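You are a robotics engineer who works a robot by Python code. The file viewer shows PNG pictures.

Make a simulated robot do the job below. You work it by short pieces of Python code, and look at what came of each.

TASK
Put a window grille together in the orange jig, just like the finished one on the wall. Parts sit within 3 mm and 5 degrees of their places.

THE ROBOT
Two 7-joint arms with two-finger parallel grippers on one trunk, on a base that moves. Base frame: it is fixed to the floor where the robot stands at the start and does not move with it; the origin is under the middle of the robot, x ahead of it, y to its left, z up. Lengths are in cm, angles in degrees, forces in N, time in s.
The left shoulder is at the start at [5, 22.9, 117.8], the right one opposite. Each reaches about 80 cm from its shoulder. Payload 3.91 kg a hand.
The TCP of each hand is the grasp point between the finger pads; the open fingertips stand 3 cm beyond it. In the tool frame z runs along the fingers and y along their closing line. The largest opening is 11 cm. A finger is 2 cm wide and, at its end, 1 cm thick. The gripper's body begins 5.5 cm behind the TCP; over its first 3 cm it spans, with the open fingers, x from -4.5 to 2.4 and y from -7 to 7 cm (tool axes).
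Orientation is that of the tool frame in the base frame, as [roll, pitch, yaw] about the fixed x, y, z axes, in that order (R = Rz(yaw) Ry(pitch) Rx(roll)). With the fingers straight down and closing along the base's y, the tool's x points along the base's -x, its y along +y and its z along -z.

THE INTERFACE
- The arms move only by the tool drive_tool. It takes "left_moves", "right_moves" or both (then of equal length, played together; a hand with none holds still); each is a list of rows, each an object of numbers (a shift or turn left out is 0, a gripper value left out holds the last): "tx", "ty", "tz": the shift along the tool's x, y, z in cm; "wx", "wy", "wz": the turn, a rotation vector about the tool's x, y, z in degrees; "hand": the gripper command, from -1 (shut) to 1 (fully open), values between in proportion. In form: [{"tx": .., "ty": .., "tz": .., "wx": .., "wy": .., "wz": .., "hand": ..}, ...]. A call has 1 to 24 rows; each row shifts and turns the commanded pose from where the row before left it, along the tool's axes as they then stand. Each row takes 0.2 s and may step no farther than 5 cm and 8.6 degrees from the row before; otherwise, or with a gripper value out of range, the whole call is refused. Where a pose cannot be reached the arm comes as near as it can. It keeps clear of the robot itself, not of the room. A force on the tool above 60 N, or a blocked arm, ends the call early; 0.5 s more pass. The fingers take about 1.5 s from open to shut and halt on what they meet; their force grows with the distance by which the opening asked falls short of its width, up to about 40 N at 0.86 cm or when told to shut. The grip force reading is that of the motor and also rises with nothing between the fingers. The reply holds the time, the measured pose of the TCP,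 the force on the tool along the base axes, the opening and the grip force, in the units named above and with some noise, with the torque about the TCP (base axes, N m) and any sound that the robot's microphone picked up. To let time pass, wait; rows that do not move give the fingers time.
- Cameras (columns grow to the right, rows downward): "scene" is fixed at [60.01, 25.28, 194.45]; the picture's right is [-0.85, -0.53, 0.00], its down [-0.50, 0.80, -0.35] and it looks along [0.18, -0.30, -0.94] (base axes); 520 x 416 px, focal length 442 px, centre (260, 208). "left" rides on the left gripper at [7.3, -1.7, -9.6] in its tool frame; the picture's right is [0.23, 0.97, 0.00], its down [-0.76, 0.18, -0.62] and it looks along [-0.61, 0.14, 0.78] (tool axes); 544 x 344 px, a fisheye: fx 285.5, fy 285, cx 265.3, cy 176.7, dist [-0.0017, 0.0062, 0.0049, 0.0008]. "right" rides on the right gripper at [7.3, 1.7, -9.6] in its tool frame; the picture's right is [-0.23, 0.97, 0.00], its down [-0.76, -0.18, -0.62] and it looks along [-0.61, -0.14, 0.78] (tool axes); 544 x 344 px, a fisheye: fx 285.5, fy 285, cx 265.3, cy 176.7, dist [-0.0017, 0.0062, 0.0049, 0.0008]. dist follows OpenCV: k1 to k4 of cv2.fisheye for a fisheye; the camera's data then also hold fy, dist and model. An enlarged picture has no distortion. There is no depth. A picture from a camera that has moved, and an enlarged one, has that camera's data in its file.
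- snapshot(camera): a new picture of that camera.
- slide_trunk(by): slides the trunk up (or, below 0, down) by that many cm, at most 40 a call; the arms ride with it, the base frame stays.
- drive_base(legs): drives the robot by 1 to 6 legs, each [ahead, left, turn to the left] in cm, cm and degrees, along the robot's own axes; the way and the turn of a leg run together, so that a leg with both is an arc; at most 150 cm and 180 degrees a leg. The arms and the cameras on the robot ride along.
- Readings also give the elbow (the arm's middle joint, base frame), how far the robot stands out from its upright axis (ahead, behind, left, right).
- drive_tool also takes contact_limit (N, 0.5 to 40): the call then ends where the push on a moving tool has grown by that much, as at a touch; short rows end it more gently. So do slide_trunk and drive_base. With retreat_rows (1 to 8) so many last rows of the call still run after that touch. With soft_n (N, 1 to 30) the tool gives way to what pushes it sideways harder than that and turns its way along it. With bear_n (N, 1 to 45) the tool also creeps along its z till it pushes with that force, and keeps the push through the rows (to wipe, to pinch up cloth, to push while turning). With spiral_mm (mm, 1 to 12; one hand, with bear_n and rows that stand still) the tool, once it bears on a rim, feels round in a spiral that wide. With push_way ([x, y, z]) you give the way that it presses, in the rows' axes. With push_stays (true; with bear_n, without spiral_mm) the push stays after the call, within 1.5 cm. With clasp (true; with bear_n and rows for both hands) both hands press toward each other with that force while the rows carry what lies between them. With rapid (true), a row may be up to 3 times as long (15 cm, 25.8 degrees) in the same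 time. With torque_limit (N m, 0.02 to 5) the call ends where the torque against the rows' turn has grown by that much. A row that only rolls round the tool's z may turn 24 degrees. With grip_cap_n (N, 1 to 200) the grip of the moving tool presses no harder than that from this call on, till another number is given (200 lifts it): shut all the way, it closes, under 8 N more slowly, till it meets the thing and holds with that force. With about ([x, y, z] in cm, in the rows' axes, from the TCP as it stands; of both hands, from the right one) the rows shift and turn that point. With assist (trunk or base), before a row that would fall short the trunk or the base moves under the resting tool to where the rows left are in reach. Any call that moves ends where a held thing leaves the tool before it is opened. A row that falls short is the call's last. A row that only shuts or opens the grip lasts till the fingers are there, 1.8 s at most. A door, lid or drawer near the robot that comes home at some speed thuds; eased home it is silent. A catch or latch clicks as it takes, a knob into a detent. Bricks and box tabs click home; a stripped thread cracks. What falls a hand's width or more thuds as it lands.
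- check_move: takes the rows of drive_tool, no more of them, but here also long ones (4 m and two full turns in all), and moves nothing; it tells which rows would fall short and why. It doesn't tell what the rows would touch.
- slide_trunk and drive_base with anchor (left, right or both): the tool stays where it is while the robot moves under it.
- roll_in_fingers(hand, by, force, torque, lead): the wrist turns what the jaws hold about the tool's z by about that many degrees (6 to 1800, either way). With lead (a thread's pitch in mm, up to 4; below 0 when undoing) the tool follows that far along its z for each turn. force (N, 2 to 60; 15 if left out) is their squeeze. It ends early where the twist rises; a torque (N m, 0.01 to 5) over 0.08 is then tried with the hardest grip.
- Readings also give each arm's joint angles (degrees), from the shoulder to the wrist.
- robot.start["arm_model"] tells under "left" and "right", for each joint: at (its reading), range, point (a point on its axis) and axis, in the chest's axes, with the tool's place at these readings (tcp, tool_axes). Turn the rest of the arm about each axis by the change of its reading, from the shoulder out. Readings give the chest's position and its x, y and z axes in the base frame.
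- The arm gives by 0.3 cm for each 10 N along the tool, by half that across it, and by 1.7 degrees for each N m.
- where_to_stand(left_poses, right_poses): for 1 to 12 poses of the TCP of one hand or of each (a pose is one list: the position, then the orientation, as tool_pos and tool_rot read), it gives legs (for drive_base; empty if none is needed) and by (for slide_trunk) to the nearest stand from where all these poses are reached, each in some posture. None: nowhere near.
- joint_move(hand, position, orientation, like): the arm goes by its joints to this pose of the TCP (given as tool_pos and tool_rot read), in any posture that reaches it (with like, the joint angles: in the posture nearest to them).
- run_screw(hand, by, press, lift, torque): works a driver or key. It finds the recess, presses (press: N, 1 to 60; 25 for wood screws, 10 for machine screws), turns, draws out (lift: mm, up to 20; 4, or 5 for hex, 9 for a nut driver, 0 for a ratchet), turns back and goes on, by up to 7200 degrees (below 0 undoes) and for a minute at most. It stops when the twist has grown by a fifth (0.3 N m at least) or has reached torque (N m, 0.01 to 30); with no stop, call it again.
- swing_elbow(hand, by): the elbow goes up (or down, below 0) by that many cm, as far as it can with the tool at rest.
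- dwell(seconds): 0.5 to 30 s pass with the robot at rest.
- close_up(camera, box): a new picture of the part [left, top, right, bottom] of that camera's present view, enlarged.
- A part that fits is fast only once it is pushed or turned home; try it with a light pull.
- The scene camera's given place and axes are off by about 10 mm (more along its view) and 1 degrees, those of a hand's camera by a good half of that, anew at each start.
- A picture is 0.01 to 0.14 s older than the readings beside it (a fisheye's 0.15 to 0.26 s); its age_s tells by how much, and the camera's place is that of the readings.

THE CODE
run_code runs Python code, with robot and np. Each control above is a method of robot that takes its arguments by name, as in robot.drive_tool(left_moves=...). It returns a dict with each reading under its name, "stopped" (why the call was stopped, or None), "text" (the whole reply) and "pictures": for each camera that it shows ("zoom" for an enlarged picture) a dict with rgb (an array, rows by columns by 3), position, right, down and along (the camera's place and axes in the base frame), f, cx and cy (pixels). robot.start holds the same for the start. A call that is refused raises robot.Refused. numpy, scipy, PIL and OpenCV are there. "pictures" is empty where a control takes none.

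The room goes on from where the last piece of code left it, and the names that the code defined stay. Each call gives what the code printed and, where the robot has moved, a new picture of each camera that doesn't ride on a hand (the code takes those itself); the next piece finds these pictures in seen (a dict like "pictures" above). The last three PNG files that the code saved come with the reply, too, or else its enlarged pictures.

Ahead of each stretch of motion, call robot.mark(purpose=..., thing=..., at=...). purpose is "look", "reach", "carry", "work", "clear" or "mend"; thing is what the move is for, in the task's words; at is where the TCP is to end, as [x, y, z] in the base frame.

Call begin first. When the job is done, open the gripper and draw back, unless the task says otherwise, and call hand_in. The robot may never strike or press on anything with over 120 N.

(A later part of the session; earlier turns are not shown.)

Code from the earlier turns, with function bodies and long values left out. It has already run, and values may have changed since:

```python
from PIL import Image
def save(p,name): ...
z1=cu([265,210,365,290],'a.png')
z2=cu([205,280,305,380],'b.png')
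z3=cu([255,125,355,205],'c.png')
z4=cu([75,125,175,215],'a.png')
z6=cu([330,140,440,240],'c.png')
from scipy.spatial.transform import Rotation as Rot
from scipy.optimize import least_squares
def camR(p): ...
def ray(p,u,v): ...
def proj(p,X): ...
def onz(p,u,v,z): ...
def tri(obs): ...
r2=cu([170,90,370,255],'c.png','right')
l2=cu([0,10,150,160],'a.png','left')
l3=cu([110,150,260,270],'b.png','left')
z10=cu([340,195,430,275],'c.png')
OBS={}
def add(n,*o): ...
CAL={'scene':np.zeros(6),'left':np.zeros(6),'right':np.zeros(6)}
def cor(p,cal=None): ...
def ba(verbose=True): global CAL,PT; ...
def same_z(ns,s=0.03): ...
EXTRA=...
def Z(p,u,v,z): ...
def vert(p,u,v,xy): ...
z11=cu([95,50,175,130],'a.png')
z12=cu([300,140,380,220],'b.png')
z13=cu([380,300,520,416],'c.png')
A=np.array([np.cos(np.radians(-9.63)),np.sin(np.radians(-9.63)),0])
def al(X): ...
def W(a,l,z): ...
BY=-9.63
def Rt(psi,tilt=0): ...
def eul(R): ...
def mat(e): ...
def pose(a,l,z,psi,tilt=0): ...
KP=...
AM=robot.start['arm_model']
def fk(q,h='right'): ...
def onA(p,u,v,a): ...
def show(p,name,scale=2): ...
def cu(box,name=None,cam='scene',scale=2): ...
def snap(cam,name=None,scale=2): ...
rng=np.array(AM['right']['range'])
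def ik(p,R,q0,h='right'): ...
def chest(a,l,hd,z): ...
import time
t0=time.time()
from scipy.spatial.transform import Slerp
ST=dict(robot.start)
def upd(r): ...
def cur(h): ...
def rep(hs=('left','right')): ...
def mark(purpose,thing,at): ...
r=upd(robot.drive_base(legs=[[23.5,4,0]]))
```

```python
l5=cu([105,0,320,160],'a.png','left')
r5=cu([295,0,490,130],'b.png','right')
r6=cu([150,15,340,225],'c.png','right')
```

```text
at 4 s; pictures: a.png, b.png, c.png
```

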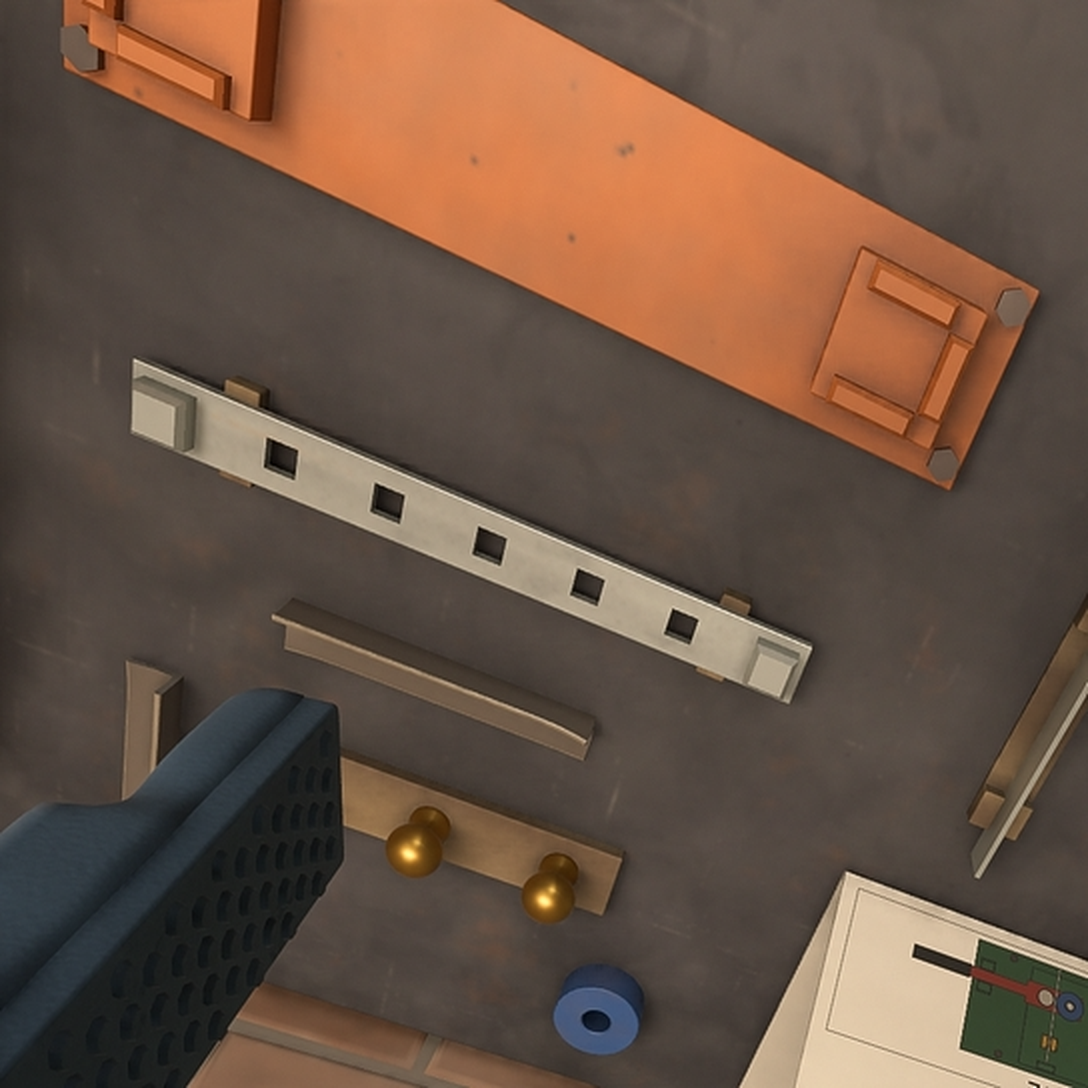

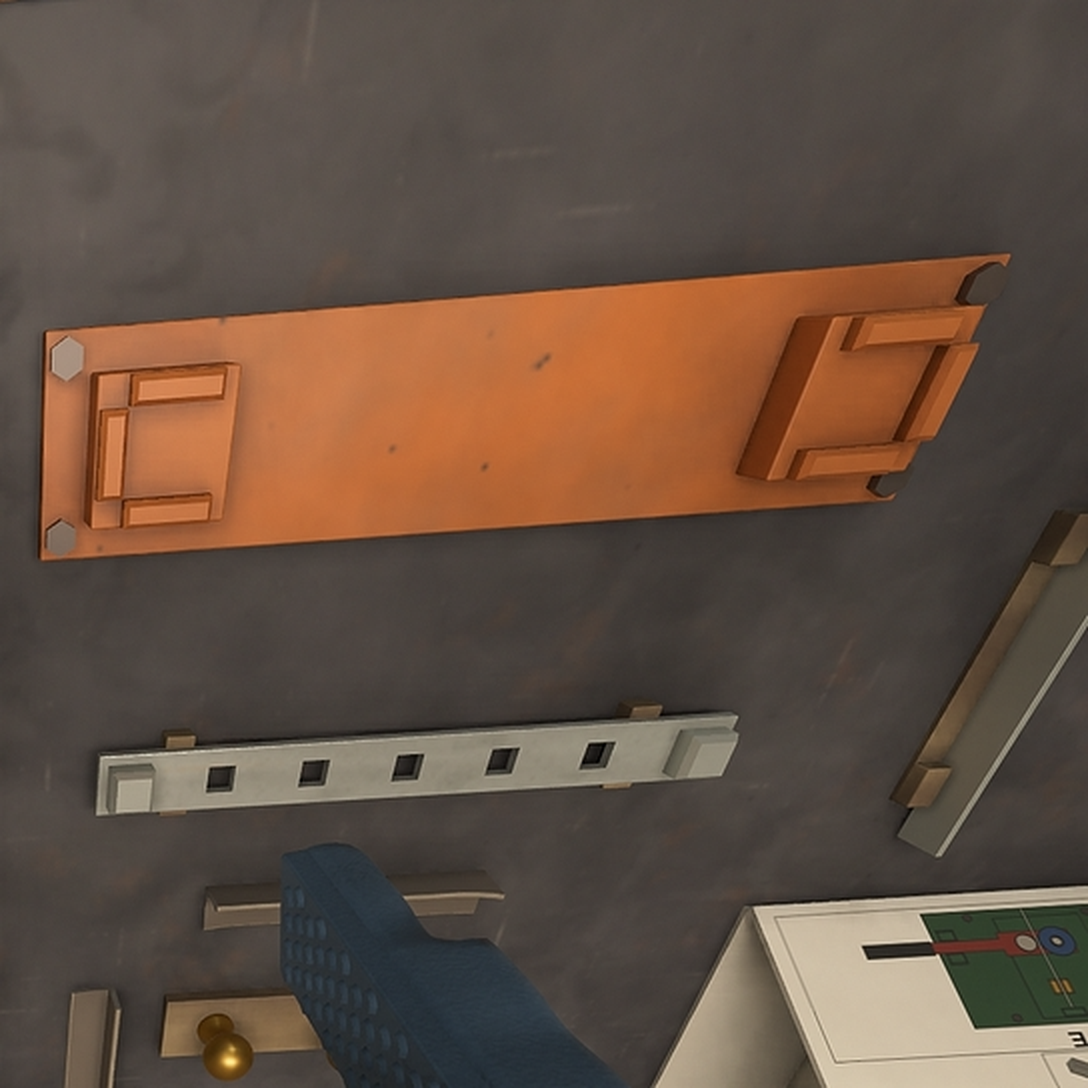

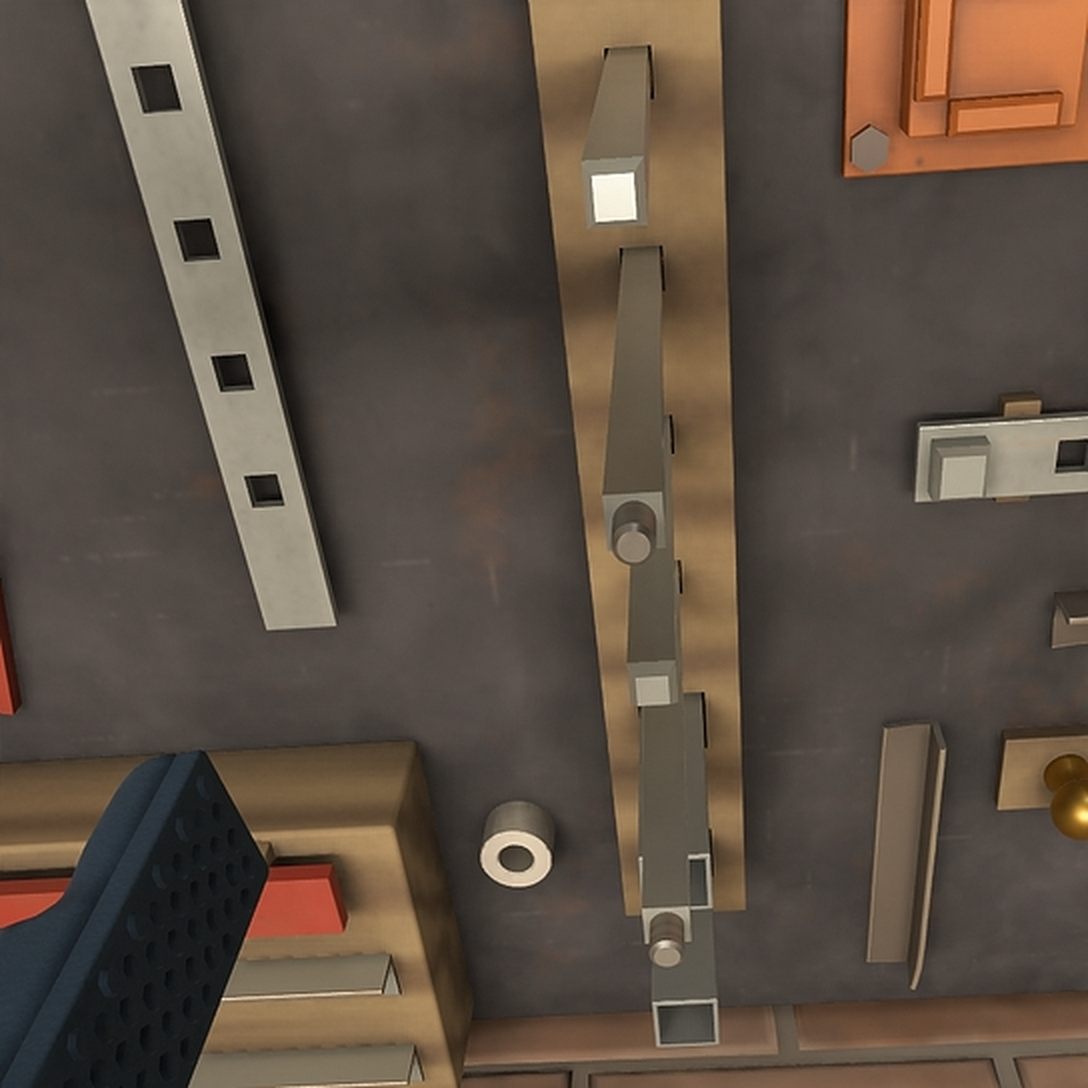

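```python
l6=cu([0,10,130,140],'a.png','left')
z14=cu([350,120,450,210],'b.png')
```

```text
at 4 s; pictures: a.png, b.png
```

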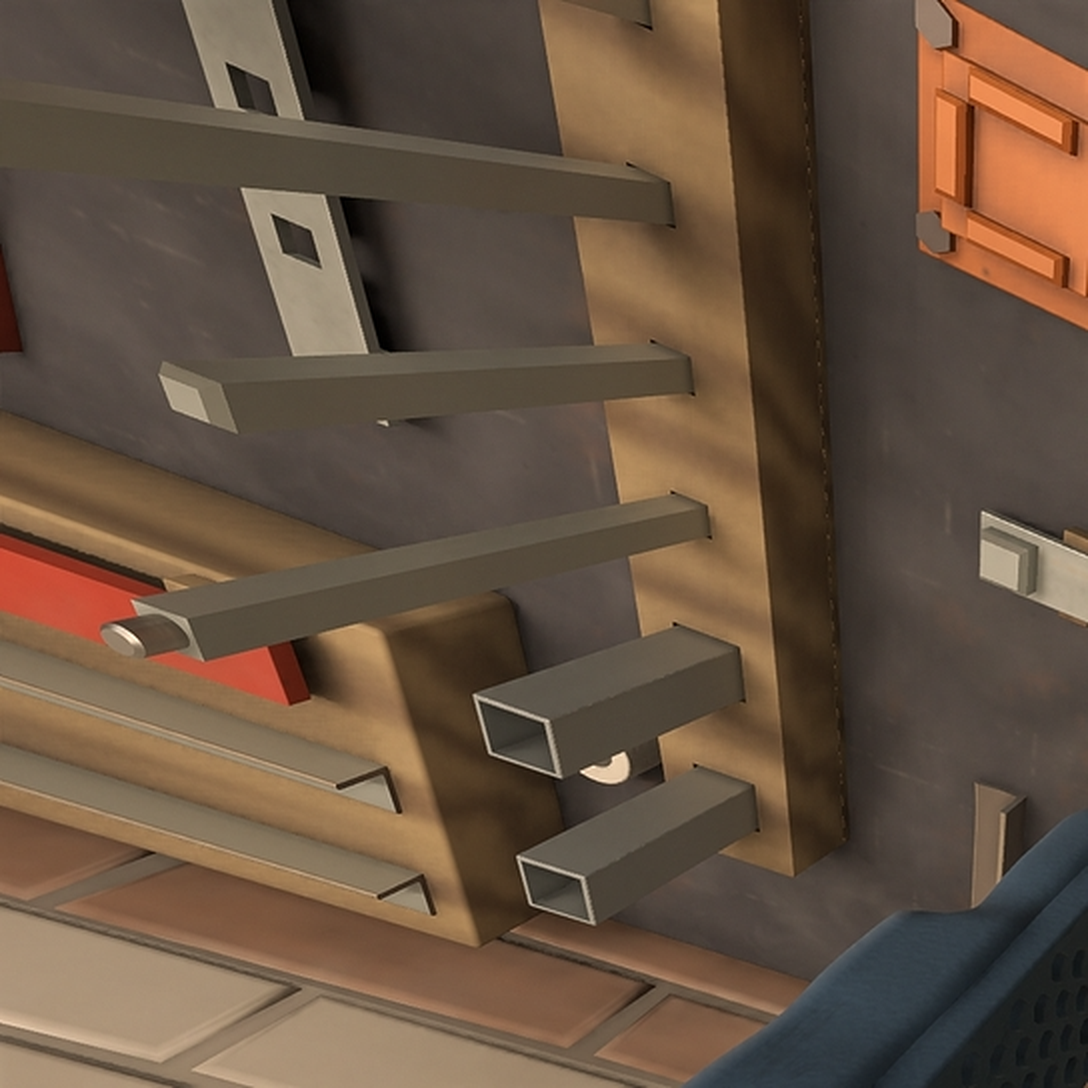

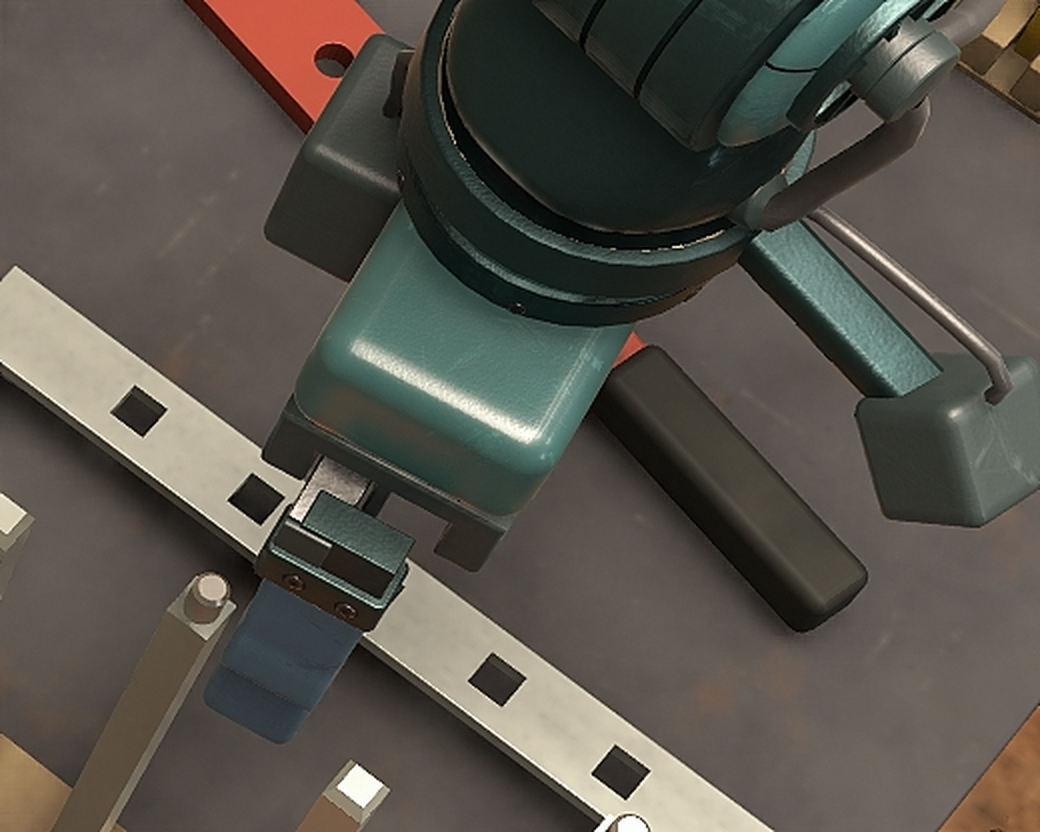

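```python
add('b_nr',(r5,66,358));add('b_fr',(r5,61,538),(r6,869,149),(l5,76,44),(l6,929,229))
add('b_nl',(l5,1014,305));add('b_fl',(l5,944,463))
add('jl_ni',(l5,863,246),(r5,835,316));add('jl_no',(l5,987,313));add('jl_fi',(l5,811,391),(r5,768,479))
add('u_nl',(l5,812,646),(r5,739,714));add('u_nr',(l5,133,359),(r5,100,755),(r6,918,424),(l6,980,511));add('u_fr',(l5,131,431),(r5,96,815),(r6,915,502),(l6,978,579))
add('u_fl',(l5,790,703),(z2,224,216))
add('u_h1',(l5,281,458),(r5,220,778),(r6,1074,455));add('u_h2',(l5,387,503),(r5,314,773));add('u_h5',(l5,681,626),(r5,598,756))
add('u_h3',(l5,489,545),(r5,408,767),(l3,589,383));add('u_h4',(l5,587,587),(r5,503,761),(l3,724,425))
add('ball1',(r5,227,1056));add('ball2',(l5,414,849));add('ball3',(l5,548,896))
add('t_fr',(r6,266,630));add('t_fl',(r6,337,626))
add('t_h1',(z6,301,203),(z12,716,254),(r6,264,490),(r2,353,804),(l2,417,837),(l6,297,240),(z14,139,411))
add('t_h2',(z6,407,283),(z12,847,353),(r6,233,372),(r2,337,719),(z14,256,499))
add('t_h3',(z6,515,363),(z12,981,453),(r6,197,239),(r2,318,625),(l2,365,668))
add('t_h4',(z6,624,445),(r6,156,87),(r2,297,520),(l2,333,568),(z14,497,680))
add('t_h5',(z6,735,528),(z10,789,88),(r2,274,402),(l2,296,453),(z14,620,772))
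add('bar2',(r6,614,197),(z12,964,676))
add('bar3',(r6,633,546),(z6,368,361),(z12,798,454))
add('bar4',(r6,652,691),(z6,180,296),(z12,564,369),(l6,183,398),(z3,928,526))
add('bar5',(r6,666,954),(z3,757,302),(z12,394,147),(l6,120,640))
add('post1',(z3,489,350),(l6,517,736),(z12,125,193));add('post2',(z3,271,181),(l6,555,890),(r6,686,1023))
def vid(p): return (p['cam'],)+tuple(np.round(p['position'],2))
VO={}
def cor(p,cal=None,vo=None):
    c=(cal or CAL)[p['cam']]+(VO if vo is None else vo).get(vid(p),0); R=camR(p); U,_,Vt=np.linalg.svd(R); R=U@Vt
    q={k:v for k,v in p.items()}
    q['position']=np.array(p['position'])+R@c[:3]
    R2=R@Rot.from_rotvec(np.radians(c[3:])).as_matrix()
    q['right'],q['down'],q['along']=R2.T; return q
def ba(verbose=True):
    global CAL,PT,VO
    names=[n for n in OBS if len({vid(o[0]) for o in OBS[n]})>1]
    X0=np.array([tri([(cor(p),u,v) for p,u,v in OBS[n]])[0] for n in names])
    cams=['scene','left','right']
    views=sorted({vid(o[0]) for n in names for o in OBS[n] if o[0]['cam']!='scene'}); nv=len(views)
    sig={'scene':np.array([.8,.8,1.3,.7,.7,.7]),'left':np.array([.4,.4,.5,.4,.4,.4]),'right':np.array([.4,.4,.5,.4,.4,.4])}
    sv=np.array([.06,.06,.06,.06,.06,.06])
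    pics={}
    for i,n in enumerate(names):
        for p,u,v in OBS[n]: pics.setdefault(id(p),(p,[],[]));pics[id(p)][1].append(i);pics[id(p)][2].append((u,v))
    o0=18+6*nv
    def f(x,det=False):
        cal={c:x[6*i:6*i+6] for i,c in enumerate(cams)}
        vo={w:x[18+6*i:24+6*i] for i,w in enumerate(views)}
        XX=x[o0:].reshape(-1,3); P=dict(zip(names,XX)); res=[cal[c]/sig[c] for c in cams]+[vo[w]/sv for w in views]; D={}
        for p,ii,uv in pics.values():
            e=proj(cor(p,cal,vo),XX[ii])-np.array(uv); res.append(e.ravel()/np.hypot(0.45,p['f']*0.0002))
            if det:
                for i,ee in zip(ii,e): D.setdefault(names[i],[]).append(round(float(np.linalg.norm(ee)),1))
        for g in EXTRA: res.append(np.atleast_1d(g(P,cal)))
        if det: return cal,vo,P,D
        return np.concatenate(res)
    x0=np.concatenate([CAL[c] for c in cams]+[VO.get(w,np.zeros(6)) for w in views]+[X0.ravel()])
    s=least_squares(f,x0,loss='soft_l1',f_scale=2)
    CAL,VO,PT,D=f(s.x,True)
    cov=np.linalg.pinv(s.jac.T@s.jac); sd=np.sqrt(np.diag(cov))
    for i,c in enumerate(cams): print(c,CAL[c],sd[6*i:6*i+6])
    for w in views: print('view',w[0],al(w[1:]),VO[w])
    for i,n in enumerate(names):
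        if verbose is True or (verbose and n.startswith(verbose)) or max(D[n])>2: print(n,al(PT[n]),sd[o0+3*i:o0+3+3*i],D[n])
EXTRA=[same_z(['b_nr','b_fr','b_nl','b_fl']),same_z(['t_nr','t_nl','t_fr','t_fl']+['t_h%d'%i for i in range(1,6)]),same_z(['u_nl','u_nr','u_fr','u_fl']+['u_h%d'%i for i in range(1,6)]),same_z(['ball1','ball2','ball3']),same_z(['jl_ni','jl_no','jl_fi']),same_z(['k_nr','k_nl']),same_z(['post1','post2']),same_z(['bar2','bar4']),same_z(['bar3','bar5'])]
ba()
```

```text
scene [-0.66  0.53 -2.18  0.35 -0.3  -0.2 ] [0.36 0.31 0.48 0.1  0.1  0.15]
left [-0.18  0.1   0.93 -0.1  -0.39 -0.65] [0.29 0.28 0.48 0.1  0.14 0.14]
right [-0.24 -0.18 -0.71  0.04 -0.17  0.21] [0.3  0.28 0.48 0.1  0.13 0.13]
view left [ 29.39  17.5  125.68] [-0.04  0.   -0.01  0.04  0.06 -0.1 ]
view left [ 51.97  25.33 135.63] [ 0.03  0.    0.02 -0.04 -0.07  0.08]
view right [ 31.12 -15.28 119.26] [0.03 0.   0.01 0.05 0.01 0.01]
view right [ 53.67  -7.43 129.29] [-0.04 -0.01 -0.02 -0.05 -0.02 -0.  ]
b_nr [55.04 -1.11 81.5 ] [0.37 0.3  0.44] [0.2, 0.2, 0.1, 0.7, 0.7, 0.2]
b_fr [61.22 -1.13 81.56] [0.37 0.3  0.45] [1.4, 0.6, 0.4, 0.6, 0.5, 1.0, 1.2]
b_nl [55.02 33.4  81.52] [0.38 0.31 0.45] [0.4, 0.5, 0.1]
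b_fl [61.22 33.44 81.52] [0.38 0.31 0.45] [0.2, 0.9, 0.6]
t_nr [ 47.41 -25.79  82.14] [0.38 0.31 0.45] [0.7, 0.1, 0.3, 0.1]
t_nl [ 47.39 -22.8   82.16] [0.38 0.31 0.45] [0.6, 0.8, 0.2, 0.5]
t_fr [ 77.45 -25.81  82.15] [0.39 0.34 0.45] [0.4, 0.3, 0.7]
t_fl [ 77.49 -22.84  82.14] [0.39 0.33 0.45] [0.3, 0.3, 0.4, 0.1]
k_nr [ 49.65 -11.69  85.11] [0.37 0.3  0.44] [0.6, 0.3, 0.3]
k_nl [49.65 -6.12 85.11] [0.37 0.3  0.44] [0.3, 0.2, 0.3]
k_nl0 [49.6  -6.12 80.25] [0.37 0.3  0.45] [0.4, 0.1, 0.2]
u_nl [70.67 31.17 81.85] [0.39 0.31 0.45] [0.5, 0.2, 0.4, 0.0, 0.3]
u_nr [70.73  1.11 81.83] [0.38 0.31 0.45] [0.9, 1.0, 0.6, 0.8, 1.6, 0.9, 0.7]
u_fr [73.67  1.14 81.86] [0.38 0.31 0.45] [1.3, 0.1, 0.1, 0.2, 0.3, 0.5, 1.2]
u_h5 [72.22 25.2  81.87] [0.39 0.31 0.45] [0.3, 0.1, 0.2, 0.1]
u_h1 [72.19  7.14 81.86] [0.38 0.31 0.45] [0.3, 0.3, 0.5, 0.1, 0.3, 0.4]
u_h2 [72.21 11.66 81.86] [0.38 0.31 0.45] [0.2, 0.1, 0.1, 0.2]
ball1 [87.75  9.11 83.93] [0.4  0.33 0.45] [0.1, 0.2, 0.4]
ball2 [87.73 16.15 83.93] [0.4  0.33 0.45] [0.4, 0.2, 0.4]
ball3 [87.74 23.2  83.95] [0.4  0.33 0.45] [0.6, 0.9, 0.1]
bar2 [ 58.17  -8.87 102.65] [0.37 0.3  0.43] [0.7, 0.4, 0.1, 0.2]
jl_ni [55.55 27.03 83.01] [0.38 0.3  0.44] [0.5, 0.2, 0.7, 0.4, 0.4]
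jl_no [55.55 32.35 83.02] [0.38 0.31 0.44] [0.4, 0.3, 0.6, 0.1]
jl_fi [60.7  27.05 83.01] [0.38 0.3  0.44] [0.5, 0.3, 0.6, 0.2, 0.7]
u_fl [73.64 31.24 81.86] [0.39 0.32 0.45] [0.1, 0.0]
u_h3 [72.19 16.17 81.86] [0.38 0.31 0.45] [0.1, 0.2, 0.1]
u_h4 [72.21 20.7  81.86] [0.38 0.31 0.45] [0.2, 0.2, 0.1]
t_h1 [ 71.46 -24.33  82.12] [0.39 0.33 0.45] [0.1, 0.9, 0.1, 0.8, 0.4, 0.3, 0.2]
t_h2 [ 66.94 -24.31  82.13] [0.38 0.32 0.45] [0.2, 0.0, 0.1, 0.2, 0.1]
t_h3 [ 62.42 -24.33  82.12] [0.38 0.32 0.45] [0.2, 0.5, 0.2, 0.1, 0.6]
t_h4 [ 57.89 -24.33  82.13] [0.38 0.32 0.45] [0.1, 0.1, 0.2, 0.3, 0.2]
t_h5 [ 53.4  -24.33  82.13] [0.38 0.31 0.45] [0.2, 0.2, 0.3, 0.2, 0.2]
bar3 [ 63.71  -8.88 106.31] [0.37 0.3  0.43] [0.3, 0.8, 0.5]
bar4 [ 69.22  -8.88 102.66] [0.37 0.31 0.43] [0.2, 0.2, 0.4, 0.2, 0.5]
bar5 [ 74.74  -8.89 106.28] [0.38 0.31 0.43] [0.1, 0.2, 0.3, 0.4]
post1 [81.21 -8.88 95.63] [0.38 0.32 0.44] [0.2, 0.2, 0.3]
post2 [88.24 -8.89 95.63] [0.39 0.33 0.44] [0.1, 0.3, 0.6]
at 4 s; pictures: none, as the robot has not moved
```

```python
def zoom_at(cam,X,half,name=None,base=None,scale=2):
    b=base or snap(cam)
    u,v=proj(cor(b),X)[0]
    Wd,H=(520,416) if cam=='scene' else (544,344)
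    hy=half*0.8 if cam=='scene' else half
    u=np.clip(u,half,Wd-half); v=np.clip(v,hy,H-hy)
    return cu([u-half,v-hy,u+half,v+hy],name,cam,scale)
def sheet(ps,name,scale=1,cols=2):
    ims=[Image.fromarray(np.asarray(p['rgb'] if isinstance(p,dict) else p).astype('uint8')) for p in ps]
    w=max(i.width for i in ims);h=max(i.height for i in ims);rows=-(-len(ims)//cols)
    S=Image.new('RGB',(w*cols,h*rows))
    for k,i in enumerate(ims): S.paste(i,(w*(k%cols),h*(k//cols)))
    S.resize((S.width*scale,S.height*scale),Image.LANCZOS).save(name)
FP={}
for h in('left','right'):
    p,R=cur(h)
    for s in(-1,1):
        FP[h,s]=zoom_at(h,p+R@[0,5.5*s,2.3],40)
        print(h,s,proj(cor(FP[h,s]),[p+R@[x,5.5*s,3] for x in(1,0,-1)]).ravel())
sheet([FP['left',-1],FP['left',1],FP['right',-1],FP['right',1]],'a.png')
```

```text
left -1 [325.13 143.69 327.92 255.94 330.46 357.94]
left 1 [282.61 133.93 227.22 230.18 176.39 318.51]
right -1 [260.12 142.07 306.05 230.97 348.67 313.44]
right 1 [223.8  156.87 222.4  254.68 221.11 344.69]
at 4 s; pictures: a.png
```

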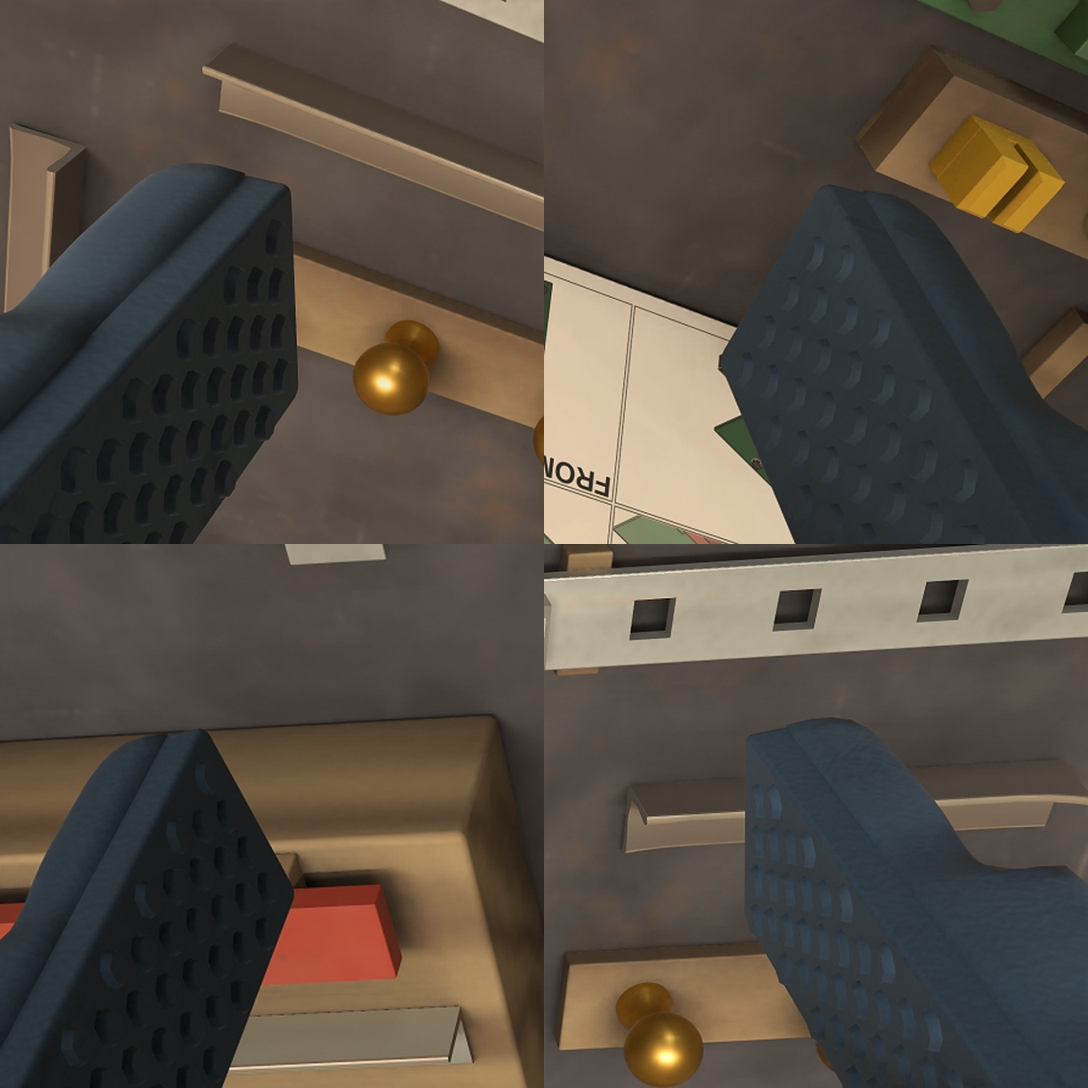

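```python
def toolcam(p):
    s=1 if p['cam']=='left' else -1
    q={k:v for k,v in p.items()}
    q['position']=np.array([7.3,-1.7*s,-9.6]); q['right']=np.array([0.2262*s,0.9741,0]); q['down']=np.array([-0.7613,0.1768*s,-0.6238]); q['along']=np.array([-0.6076,0.1411*s,0.7816]); return q
FO={('left',-1):[(291,185),(298,392)],('left',1):[(277,184),(176,362)],('right',-1):[(204,185),(295,350)],('right',1):[(203,191),(201,378)]}
FT={k:toolcam(FP[k]) for k in FP}
for h in('left','right'):
    def f(x):
        cal={h:np.r_[x[:3],CAL[h][3:]]}
        return np.concatenate([(proj(cor(FT[h,s],cal),[[x[3],5.5*s,3],[-x[3],5.5*s,3]])-FO[h,s]).ravel() for s in(-1,1)])
    s=least_squares(f,[0,0,0,1]); print(h,s.x,s.fun,'tool offs',camR(FT[h,1])@s.x[:3],'BA',camR(FT[h,1])@CAL[h][:3])
```

```text
left [ 0.18 -0.3   1.38  0.96] [-1.12  2.35  0.26  1.97  1.83 -1.65 -0.99 -2.88] tool offs [-0.56  0.32  1.27] BA [-0.68 -0.02  0.67]
right [-0.09 -0.43 -0.35  0.97] [-0.54 -0.22  0.88  1.85 -0.59  0.46  0.33 -2.14] tool offs [ 0.56  0.03 -0.  ] BA [ 0.62 -0.1  -0.44]
at 4 s; pictures: none, as the robot has not moved
```

```python
FC={'left':np.array([0.18,-0.3,1.38]),'right':np.array([-0.09,-0.43,-0.35])}
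FR={h:camR(FT[h,1]) for h in FC}
EXTRA.append(lambda P,c: np.concatenate([FR[h]@(c[h][:3]-FC[h])/np.array([.06,.06,.12]) for h in FC]))
EXTRA.append(lambda P,c: np.array([np.linalg.norm(P['u_h1']-P['u_h5'])-18,np.linalg.norm(P['t_h1']-P['t_h5'])-18])/0.03)
ba()
zp=PT['jl_ni'][2]
for n,p,pts in (('R pocket base',z1,[(656,562),(748,459),(846,538),(755,646)]),('L pocket base',z2,[(641,436),(564,528),(638,602),(724,509)])):
    print(n,[al(Z(p,u,v,zp)) for u,v in pts])
def gcmd(w): return float(np.clip(w/5.5-1,-1,1))
CMD={}
def plan(h,wps,v=4.0,w=7.5,n=None,blend=4.0,start=None,ramp=2):
    """wps: list of (pos,R,opening or None); returns rows along a corner-rounded path"""
    p0,R0=start or cur(h)
    P=[p0]+[np.array(x[0],float) for x in wps]; Rs=[R0]+[x[1] for x in wps]
    G=[None]+[x[2] if len(x)>2 else None for x in wps]
    K=len(P)-1; u=np.linspace(0,K,K*200+1); k=np.minimum(u.astype(int),K-1); fr=u-k
    P=np.array(P); X=P[k]+(P[k+1]-P[k])*fr[:,None]; Ls=np.linalg.norm(np.diff(P,axis=0),axis=1)
    for j in range(1,K):
        b=blend[j-1] if np.ndim(blend) else blend
        if min(Ls[j-1],Ls[j])<1e-3 or b<=0: continue
        f0=min(b/Ls[j-1],.5); f1=min(b/Ls[j],.5); m=(u>=j-f0)&(u<=j+f1)
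        t=np.where(u[m]<j,(u[m]-j+f0)/f0*.5,.5+(u[m]-j)/f1*.5)[:,None]
        a=P[j]+(P[j-1]-P[j])*f0; c=P[j]+(P[j+1]-P[j])*f1
        X[m]=(1-t)**2*a+2*t*(1-t)*P[j]+t*t*c
    sl=Slerp(np.arange(K+1),Rot.from_matrix(np.array(Rs))); RR=sl(u)
    dc=np.maximum(np.linalg.norm(np.diff(X,axis=0),axis=1)/v,np.degrees((RR[:-1].inv()*RR[1:]).magnitude())/w)+1e-9
    c=np.r_[0,np.cumsum(dc)]
    N=n or int(np.ceil(c[-1]))+ramp
    wt=np.array([min(1,(i+1)/(ramp+1),(N-i)/(ramp+1)) for i in range(N)]); s=np.cumsum(wt)/wt.sum()*c[-1]
    us=np.clip(np.interp(s,c,u),0,K); rows=[]; pp,Rp=p0,R0; poses=[]
    for uu in us:
        p=np.array([np.interp(uu,u,X[:,i]) for i in range(3)]); R=sl([uu]).as_matrix()[0]
        d=Rp.T@(p-pp); rv=np.degrees(Rot.from_matrix(Rp.T@R).as_rotvec())
        row=dict(zip(('tx','ty','tz','wx','wy','wz'),[round(float(x),4) for x in np.r_[d,rv]]))
        g=G[min(int(np.ceil(uu-1e-9)),K)]
        if g is not None: row['hand']=gcmd(g)
        rows.append(row); pp,Rp=p,R; poses.append((p,R))
    plan.poses=poses
    return rows
def chk(h,rows):
    print(len(rows),robot.check_move(**{h+'_moves':rows[:24]})['text'])
def go(h,rows,**kw):
    for i in range(0,len(rows),24):
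        r=upd(robot.drive_tool(**{h+'_moves':rows[i:i+24]},**kw))
        extra=[l for l in r['text'].split('\n') if not l.startswith(('t:','left_','right_','trunk','robot x','stands','chest'))]
        if extra: print(extra)
        if r['stopped']: break
    return r
c=PT['u_h3']
rows=plan('left',[(c+[0,0,9],Rt(90),5.5)]); chk('left',rows)
```

```text
scene [-0.72  0.89 -1.69  0.32 -0.31 -0.32] [0.14 0.16 0.14 0.09 0.09 0.12]
left [ 0.11 -0.23  1.32 -0.09 -0.36 -0.76] [0.06 0.07 0.08 0.09 0.12 0.11]
right [-0.04 -0.48 -0.35  0.06 -0.08  0.12] [0.06 0.07 0.08 0.1  0.11 0.11]
view left [ 29.39  17.5  125.68] [-0.1   0.02 -0.01  0.03  0.06 -0.1 ]
view left [ 51.97  25.33 135.63] [ 0.02 -0.    0.02 -0.03 -0.07  0.08]
view right [ 31.12 -15.28 119.26] [0.04 0.   0.01 0.04 0.01 0.  ]
view right [ 53.67  -7.43 129.29] [ 0.   -0.04 -0.03 -0.04 -0.01  0.  ]
b_nr [54.97 -0.87 81.09] [0.09 0.09 0.12] [0.2, 0.2, 0.1, 0.7, 0.7, 0.2]
b_fr [61.14 -0.88 81.15] [0.09 0.1  0.12] [1.4, 0.6, 0.4, 0.6, 0.5, 1.0, 1.2]
b_nl [54.87 33.59 81.11] [0.11 0.11 0.12] [0.4, 0.5, 0.1]
b_fl [61.06 33.64 81.12] [0.11 0.11 0.12] [0.3, 0.9, 0.6]
t_nr [ 47.4  -25.52  81.75] [0.1  0.1  0.13] [0.7, 0.1, 0.2, 0.1]
t_nl [ 47.38 -22.53  81.77] [0.1  0.1  0.13] [0.6, 0.8, 0.2, 0.5]
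t_fr [ 77.38 -25.47  81.75] [0.12 0.13 0.13] [0.3, 0.3, 0.7]
t_fl [ 77.41 -22.5   81.75] [0.12 0.13 0.13] [0.2, 0.3, 0.4, 0.1]
k_nr [ 49.61 -11.45  84.7 ] [0.09 0.09 0.12] [0.7, 0.3, 0.3]
k_nl [49.59 -5.88 84.69] [0.08 0.09 0.12] [0.2, 0.2, 0.2]
k_nl0 [49.55 -5.88 79.85] [0.09 0.09 0.12] [0.5, 0.1, 0.3]
u_nl [70.5  31.39 81.45] [0.11 0.12 0.12] [0.5, 0.2, 0.5, 0.1, 0.2]
u_nr [70.62  1.38 81.43] [0.09 0.11 0.12] [0.9, 1.0, 0.6, 0.8, 1.6, 0.9, 0.7]
u_fr [73.56  1.42 81.46] [0.1  0.12 0.12] [1.3, 0.1, 0.1, 0.2, 0.3, 0.5, 1.2]
u_h5 [72.05 25.43 81.47] [0.11 0.12 0.12] [0.3, 0.2, 0.1, 0.2]
u_h1 [72.07  7.41 81.46] [0.09 0.11 0.12] [0.2, 0.3, 0.6, 0.1, 0.2, 0.5]
u_h2 [72.08 11.92 81.46] [0.1  0.11 0.12] [0.3, 0.1, 0.1, 0.3]
ball1 [87.6   9.41 83.53] [0.11 0.14 0.14] [0.2, 0.2, 0.4]
ball2 [87.56 16.44 83.53] [0.11 0.14 0.14] [0.4, 0.2, 0.4]
ball3 [87.55 23.47 83.55] [0.12 0.14 0.14] [0.6, 0.9, 0.1]
bar2 [ 58.12  -8.62 102.19] [0.07 0.08 0.11] [0.7, 0.5, 0.1, 0.2]
jl_ni [55.41 27.23 82.6 ] [0.1  0.1  0.12] [0.5, 0.2, 0.7, 0.4, 0.4]
jl_no [55.41 32.54 82.61] [0.11 0.1  0.12] [0.5, 0.4, 0.7, 0.1]
jl_fi [60.55 27.26 82.6 ] [0.1  0.1  0.12] [0.5, 0.3, 0.6, 0.2, 0.7]
u_fl [73.46 31.46 81.45] [0.12 0.13 0.13] [0.0, 0.0]
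u_h3 [72.05 16.42 81.45] [0.1  0.12 0.12] [0.1, 0.2, 0.1]
u_h4 [72.06 20.94 81.46] [0.1  0.12 0.13] [0.2, 0.2, 0.1]
t_h1 [ 71.39 -24.01  81.74] [0.11 0.12 0.13] [0.1, 1.0, 0.1, 0.6, 0.5, 0.2, 0.2]
t_h2 [ 66.89 -24.    81.73] [0.11 0.11 0.13] [0.3, 0.1, 0.1, 0.2, 0.1]
t_h3 [ 62.38 -24.03  81.73] [0.11 0.11 0.13] [0.3, 0.5, 0.2, 0.0, 0.6]
t_h4 [ 57.86 -24.04  81.73] [0.1  0.1  0.13] [0.1, 0.1, 0.1, 0.3, 0.2]
t_h5 [ 53.38 -24.05  81.74] [0.1  0.1  0.13] [0.1, 0.2, 0.3, 0.1, 0.2]
bar3 [ 63.65  -8.62 105.85] [0.08 0.09 0.11] [0.3, 0.8, 0.6]
bar4 [ 69.15  -8.6  102.21] [0.08 0.09 0.11] [0.3, 0.1, 0.4, 0.2, 0.4]
bar5 [ 74.67  -8.6  105.82] [0.08 0.1  0.11] [0.1, 0.2, 0.3, 0.4]
post1 [81.12 -8.57 95.2 ] [0.1  0.12 0.13] [0.2, 0.2, 0.3]
post2 [88.13 -8.56 95.19] [0.11 0.13 0.13] [0.2, 0.3, 0.6]
R pocket base [array([59.64,  4.78, 82.6 ]), array([59.58,  1.15, 82.6 ]), array([56.48,  1.11, 82.6 ]), array([56.47,  4.8 , 82.6 ])]
L pocket base [array([59.58, 27.89, 82.6 ]), array([59.54, 31.36, 82.6 ]), array([56.54, 31.46, 82.6 ]), array([56.38, 27.81, 82.6 ])]
13 every row is in reach
at 4 s; pictures: scene
```

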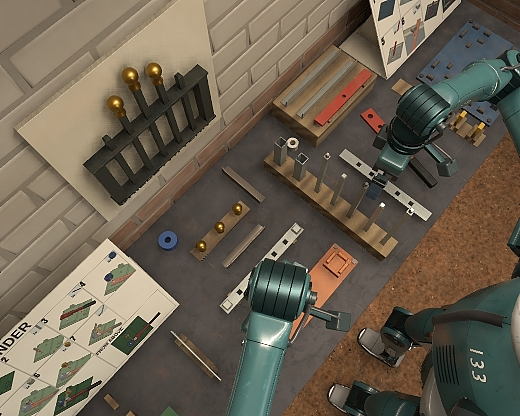

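```python
BY=-9.52
A=np.array([np.cos(np.radians(BY)),np.sin(np.radians(BY)),0]); Lf=np.array([-A[1],A[0],0])
c=PT['u_h3'].copy()
mark('reach','bottom rail',c+[0,0,2])
rows=plan('left',[(c+[0,0,9],Rt(90),5.5)])
go('left',rows); rep(); print(al(c))
L2=snap('left','a.png'); l7=cu([200,20,400,260],'b.png','left')
```

```text
["left joints allow a turn about the tool's z of: [130.0, -210.0]"]
t 7.0 stopped None
left [72.12 16.41 90.52] psi 90.02 zaxis(a,l deg) [0. 0.] F [ 0.54  0.4  -0.3 ] M [-0.    0.01  0.01] open 5.46 0.0 elbow [ 53.  37. 120.] q [  76.    6. -104.   64.  -96.   70.  -38.]
right [ 61.07  -7.82 119.56] psi 9.52 zaxis(a,l deg) [0.1  0.02] F [0.25 0.35 0.1 ] M [ 0.   -0.02 -0.02] open 11.0 0.0 elbow [ 55. -34. 125.] q [  80.   53.  -56.  124.  -80.  115. -109.]
[72.08 16.28 81.45]
at 7 s; pictures: scene, a.png, b.png
```

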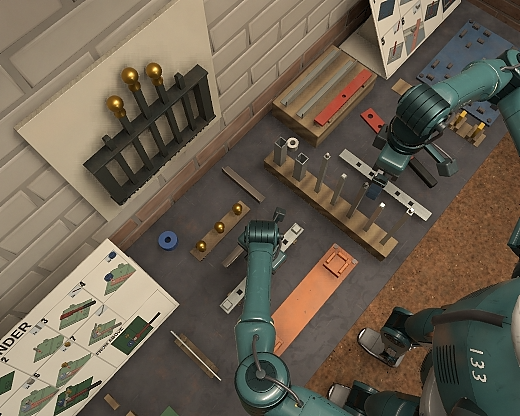

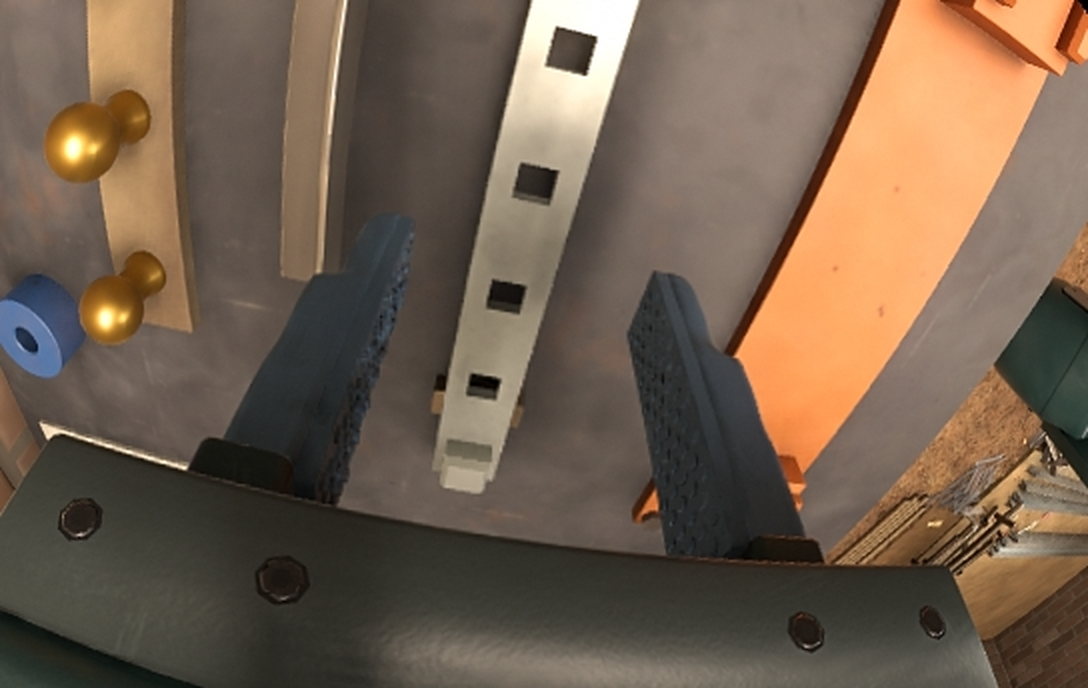

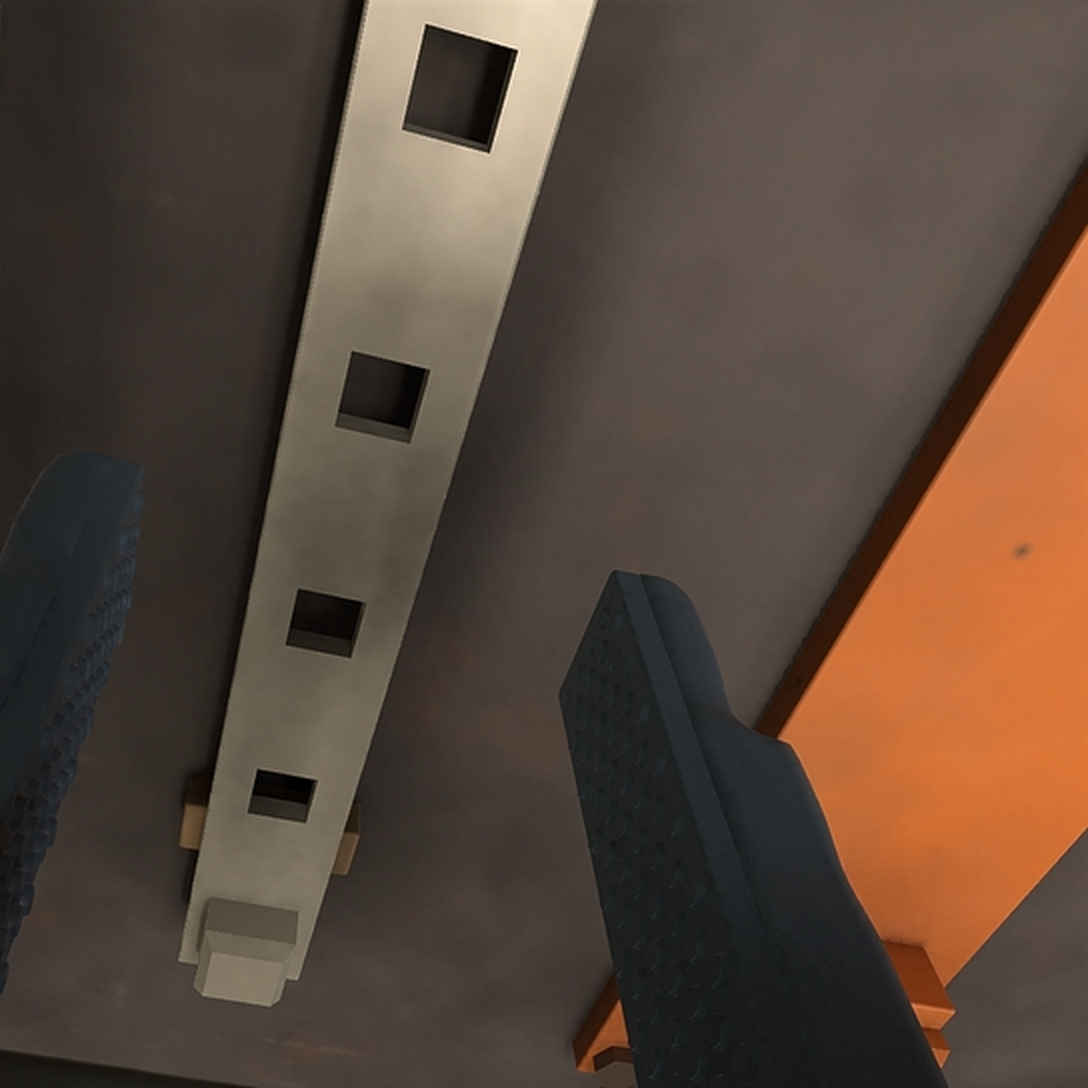

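```python
def qc(*c):
    c=np.array(c,float); h=np.c_[c,np.ones(4)]; x=np.cross(np.cross(h[0],h[2]),np.cross(h[1],h[3])); return tuple(x[:2]/x[2])
H={'u_h2':[(426,24),(518,50),(490,153),(402,129)],'u_h3':[(352,351),(430,370),(410,443),(335,425)],'u_h4':[(298,589),(365,603),(351,658),(286,644)],'u_h5':[(257,769),(318,780),(306,822),(247,811)]}
for n,cs in H.items():
    print(n,al(Z(l7,*qc(*cs),PT[n][2])),al(PT[n]),[al(Z(l7,*q,PT[n][2]))[:2] for q in cs]); add(n,(l7,*qc(*cs)))
add('u_nl',(l7,299,980));add('u_fl',(l7,179,961));add('ball2',(L2,82,142));add('ball3',(L2,111,309))
ba(('u_','ball','b_'))
```

```text
u_h2 [71.82 11.97 81.46] [72.1  11.78 81.46] [array([72.46, 11.33]), array([71.17, 11.33]), array([71.16, 12.62]), array([72.46, 12.62])]
u_h3 [71.79 16.48 81.45] [72.08 16.28 81.45] [array([72.44, 15.85]), array([71.15, 15.84]), array([71.14, 17.12]), array([72.44, 17.12])]
u_h4 [71.78 21.   81.46] [72.1  20.8  81.46] [array([72.42, 20.37]), array([71.15, 20.36]), array([71.12, 21.64]), array([72.4 , 21.63])]
u_h5 [71.76 25.49 81.47] [72.1  25.29 81.47] [array([72.4 , 24.88]), array([71.1 , 24.86]), array([71.1 , 26.12]), array([72.4 , 26.11])]
scene [-0.63  0.94 -1.6   0.27 -0.33 -0.46] [0.13 0.16 0.13 0.08 0.08 0.1 ]
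left [ 0.07 -0.3   1.26 -0.05 -0.27 -0.78] [0.06 0.07 0.08 0.07 0.09 0.11]
right [-0.04 -0.49 -0.36  0.12  0.02  0.02] [0.06 0.07 0.08 0.08 0.09 0.1 ]
view left [ 29.42  17.45 125.68] [-0.08  0.01 -0.03  0.02  0.07 -0.16]
view left [ 52.02  25.23 135.63] [ 0.06 -0.02  0.01 -0.02 -0.02  0.04]
view left [73.61  9.15 99.96] [-0.07 -0.04 -0.03 -0.01 -0.05  0.05]
view right [ 31.1  -15.34 119.26] [ 0.03  0.01 -0.    0.03  0.01 -0.  ]
view right [ 53.65  -7.53 129.29] [ 0.01 -0.07 -0.03 -0.03 -0.01  0.  ]
b_nr [54.85 -0.94 81.14] [0.07 0.06 0.11] [0.2, 0.2, 0.1, 0.7, 0.8, 0.2]
b_fr [61.01 -0.94 81.2 ] [0.07 0.06 0.11] [1.4, 0.6, 0.4, 0.6, 0.5, 1.0, 1.2]
b_nl [54.74 33.47 81.16] [0.07 0.07 0.11] [0.4, 0.5, 0.1]
b_fl [60.93 33.53 81.17] [0.07 0.07 0.11] [0.2, 0.9, 0.7]
u_nl [70.34 31.29 81.49] [0.07 0.07 0.11] [0.4, 0.1, 0.6, 0.0, 0.3, 0.3]
u_nr [70.48  1.31 81.46] [0.07 0.07 0.11] [1.0, 1.0, 0.6, 0.8, 1.6, 0.9, 0.6]
u_fr [73.42  1.36 81.49] [0.07 0.07 0.11] [1.3, 0.1, 0.1, 0.3, 0.3, 0.5, 1.2]
u_h5 [71.89 25.33 81.5 ] [0.07 0.07 0.11] [0.4, 0.0, 0.1, 0.3, 0.3]
u_h1 [71.93  7.33 81.49] [0.07 0.06 0.11] [0.3, 0.3, 0.6, 0.1, 0.3, 0.4]
u_h2 [71.94 11.84 81.49] [0.06 0.06 0.11] [0.4, 0.1, 0.2, 0.2, 0.1]
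ball1 [87.42  9.34 83.57] [0.08 0.08 0.12] [0.2, 0.3, 0.5]
ball2 [87.38 16.37 83.58] [0.08 0.08 0.12] [0.5, 0.5, 0.4, 0.5]
ball3 [87.38 23.38 83.59] [0.08 0.08 0.12] [0.7, 0.7, 0.1, 0.1]
u_fl [73.31 31.35 81.48] [0.07 0.07 0.11] [0.2, 0.1, 0.2]
u_h3 [71.92 16.34 81.49] [0.06 0.06 0.11] [0.0, 0.3, 0.1, 0.1]
u_h4 [71.91 20.84 81.5 ] [0.06 0.07 0.11] [0.2, 0.2, 0.2, 0.1]
at 7 s; pictures: none, as the robot has not moved
```

```python
r=robot.snapshot(camera='left'); print(r['text']); print(list(r.keys()))
for h in('left','right'):
    r=robot.snapshot(camera=h); p=r['pictures'][h]; t,R=cur(h)
    print(h,np.round(R.T@(p['position']-t),3),np.round(R.T@camR(p),4).T.tolist())
    ch=np.array(ST['chest position']); Rc=np.array(ST['chest axes']).T
    print(al(ch+Rc@fk(ST[h+'_joint angles'],h)[0]),al(t))
```

```text
taken
['stopped', 'text', 'taken', 'pictures']
left [ 7.26 -1.49 -9.44] [[0.2289, 0.9735, 0.0003], [-0.7604, 0.1791, -0.6242], [-0.6077, 0.1427, 0.7812]]
[72.06 16.32 90.51] [72.12 16.41 90.52]
right [ 7.24  1.51 -9.75] [[-0.2257, 0.9742, 0.0005], [-0.7636, -0.1766, -0.6211], [-0.6049, -0.1405, 0.7839]]
[ 61.12  -7.92 119.6 ] [ 61.07  -7.82 119.56]
at 7 s; pictures: none, as the robot has not moved
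```

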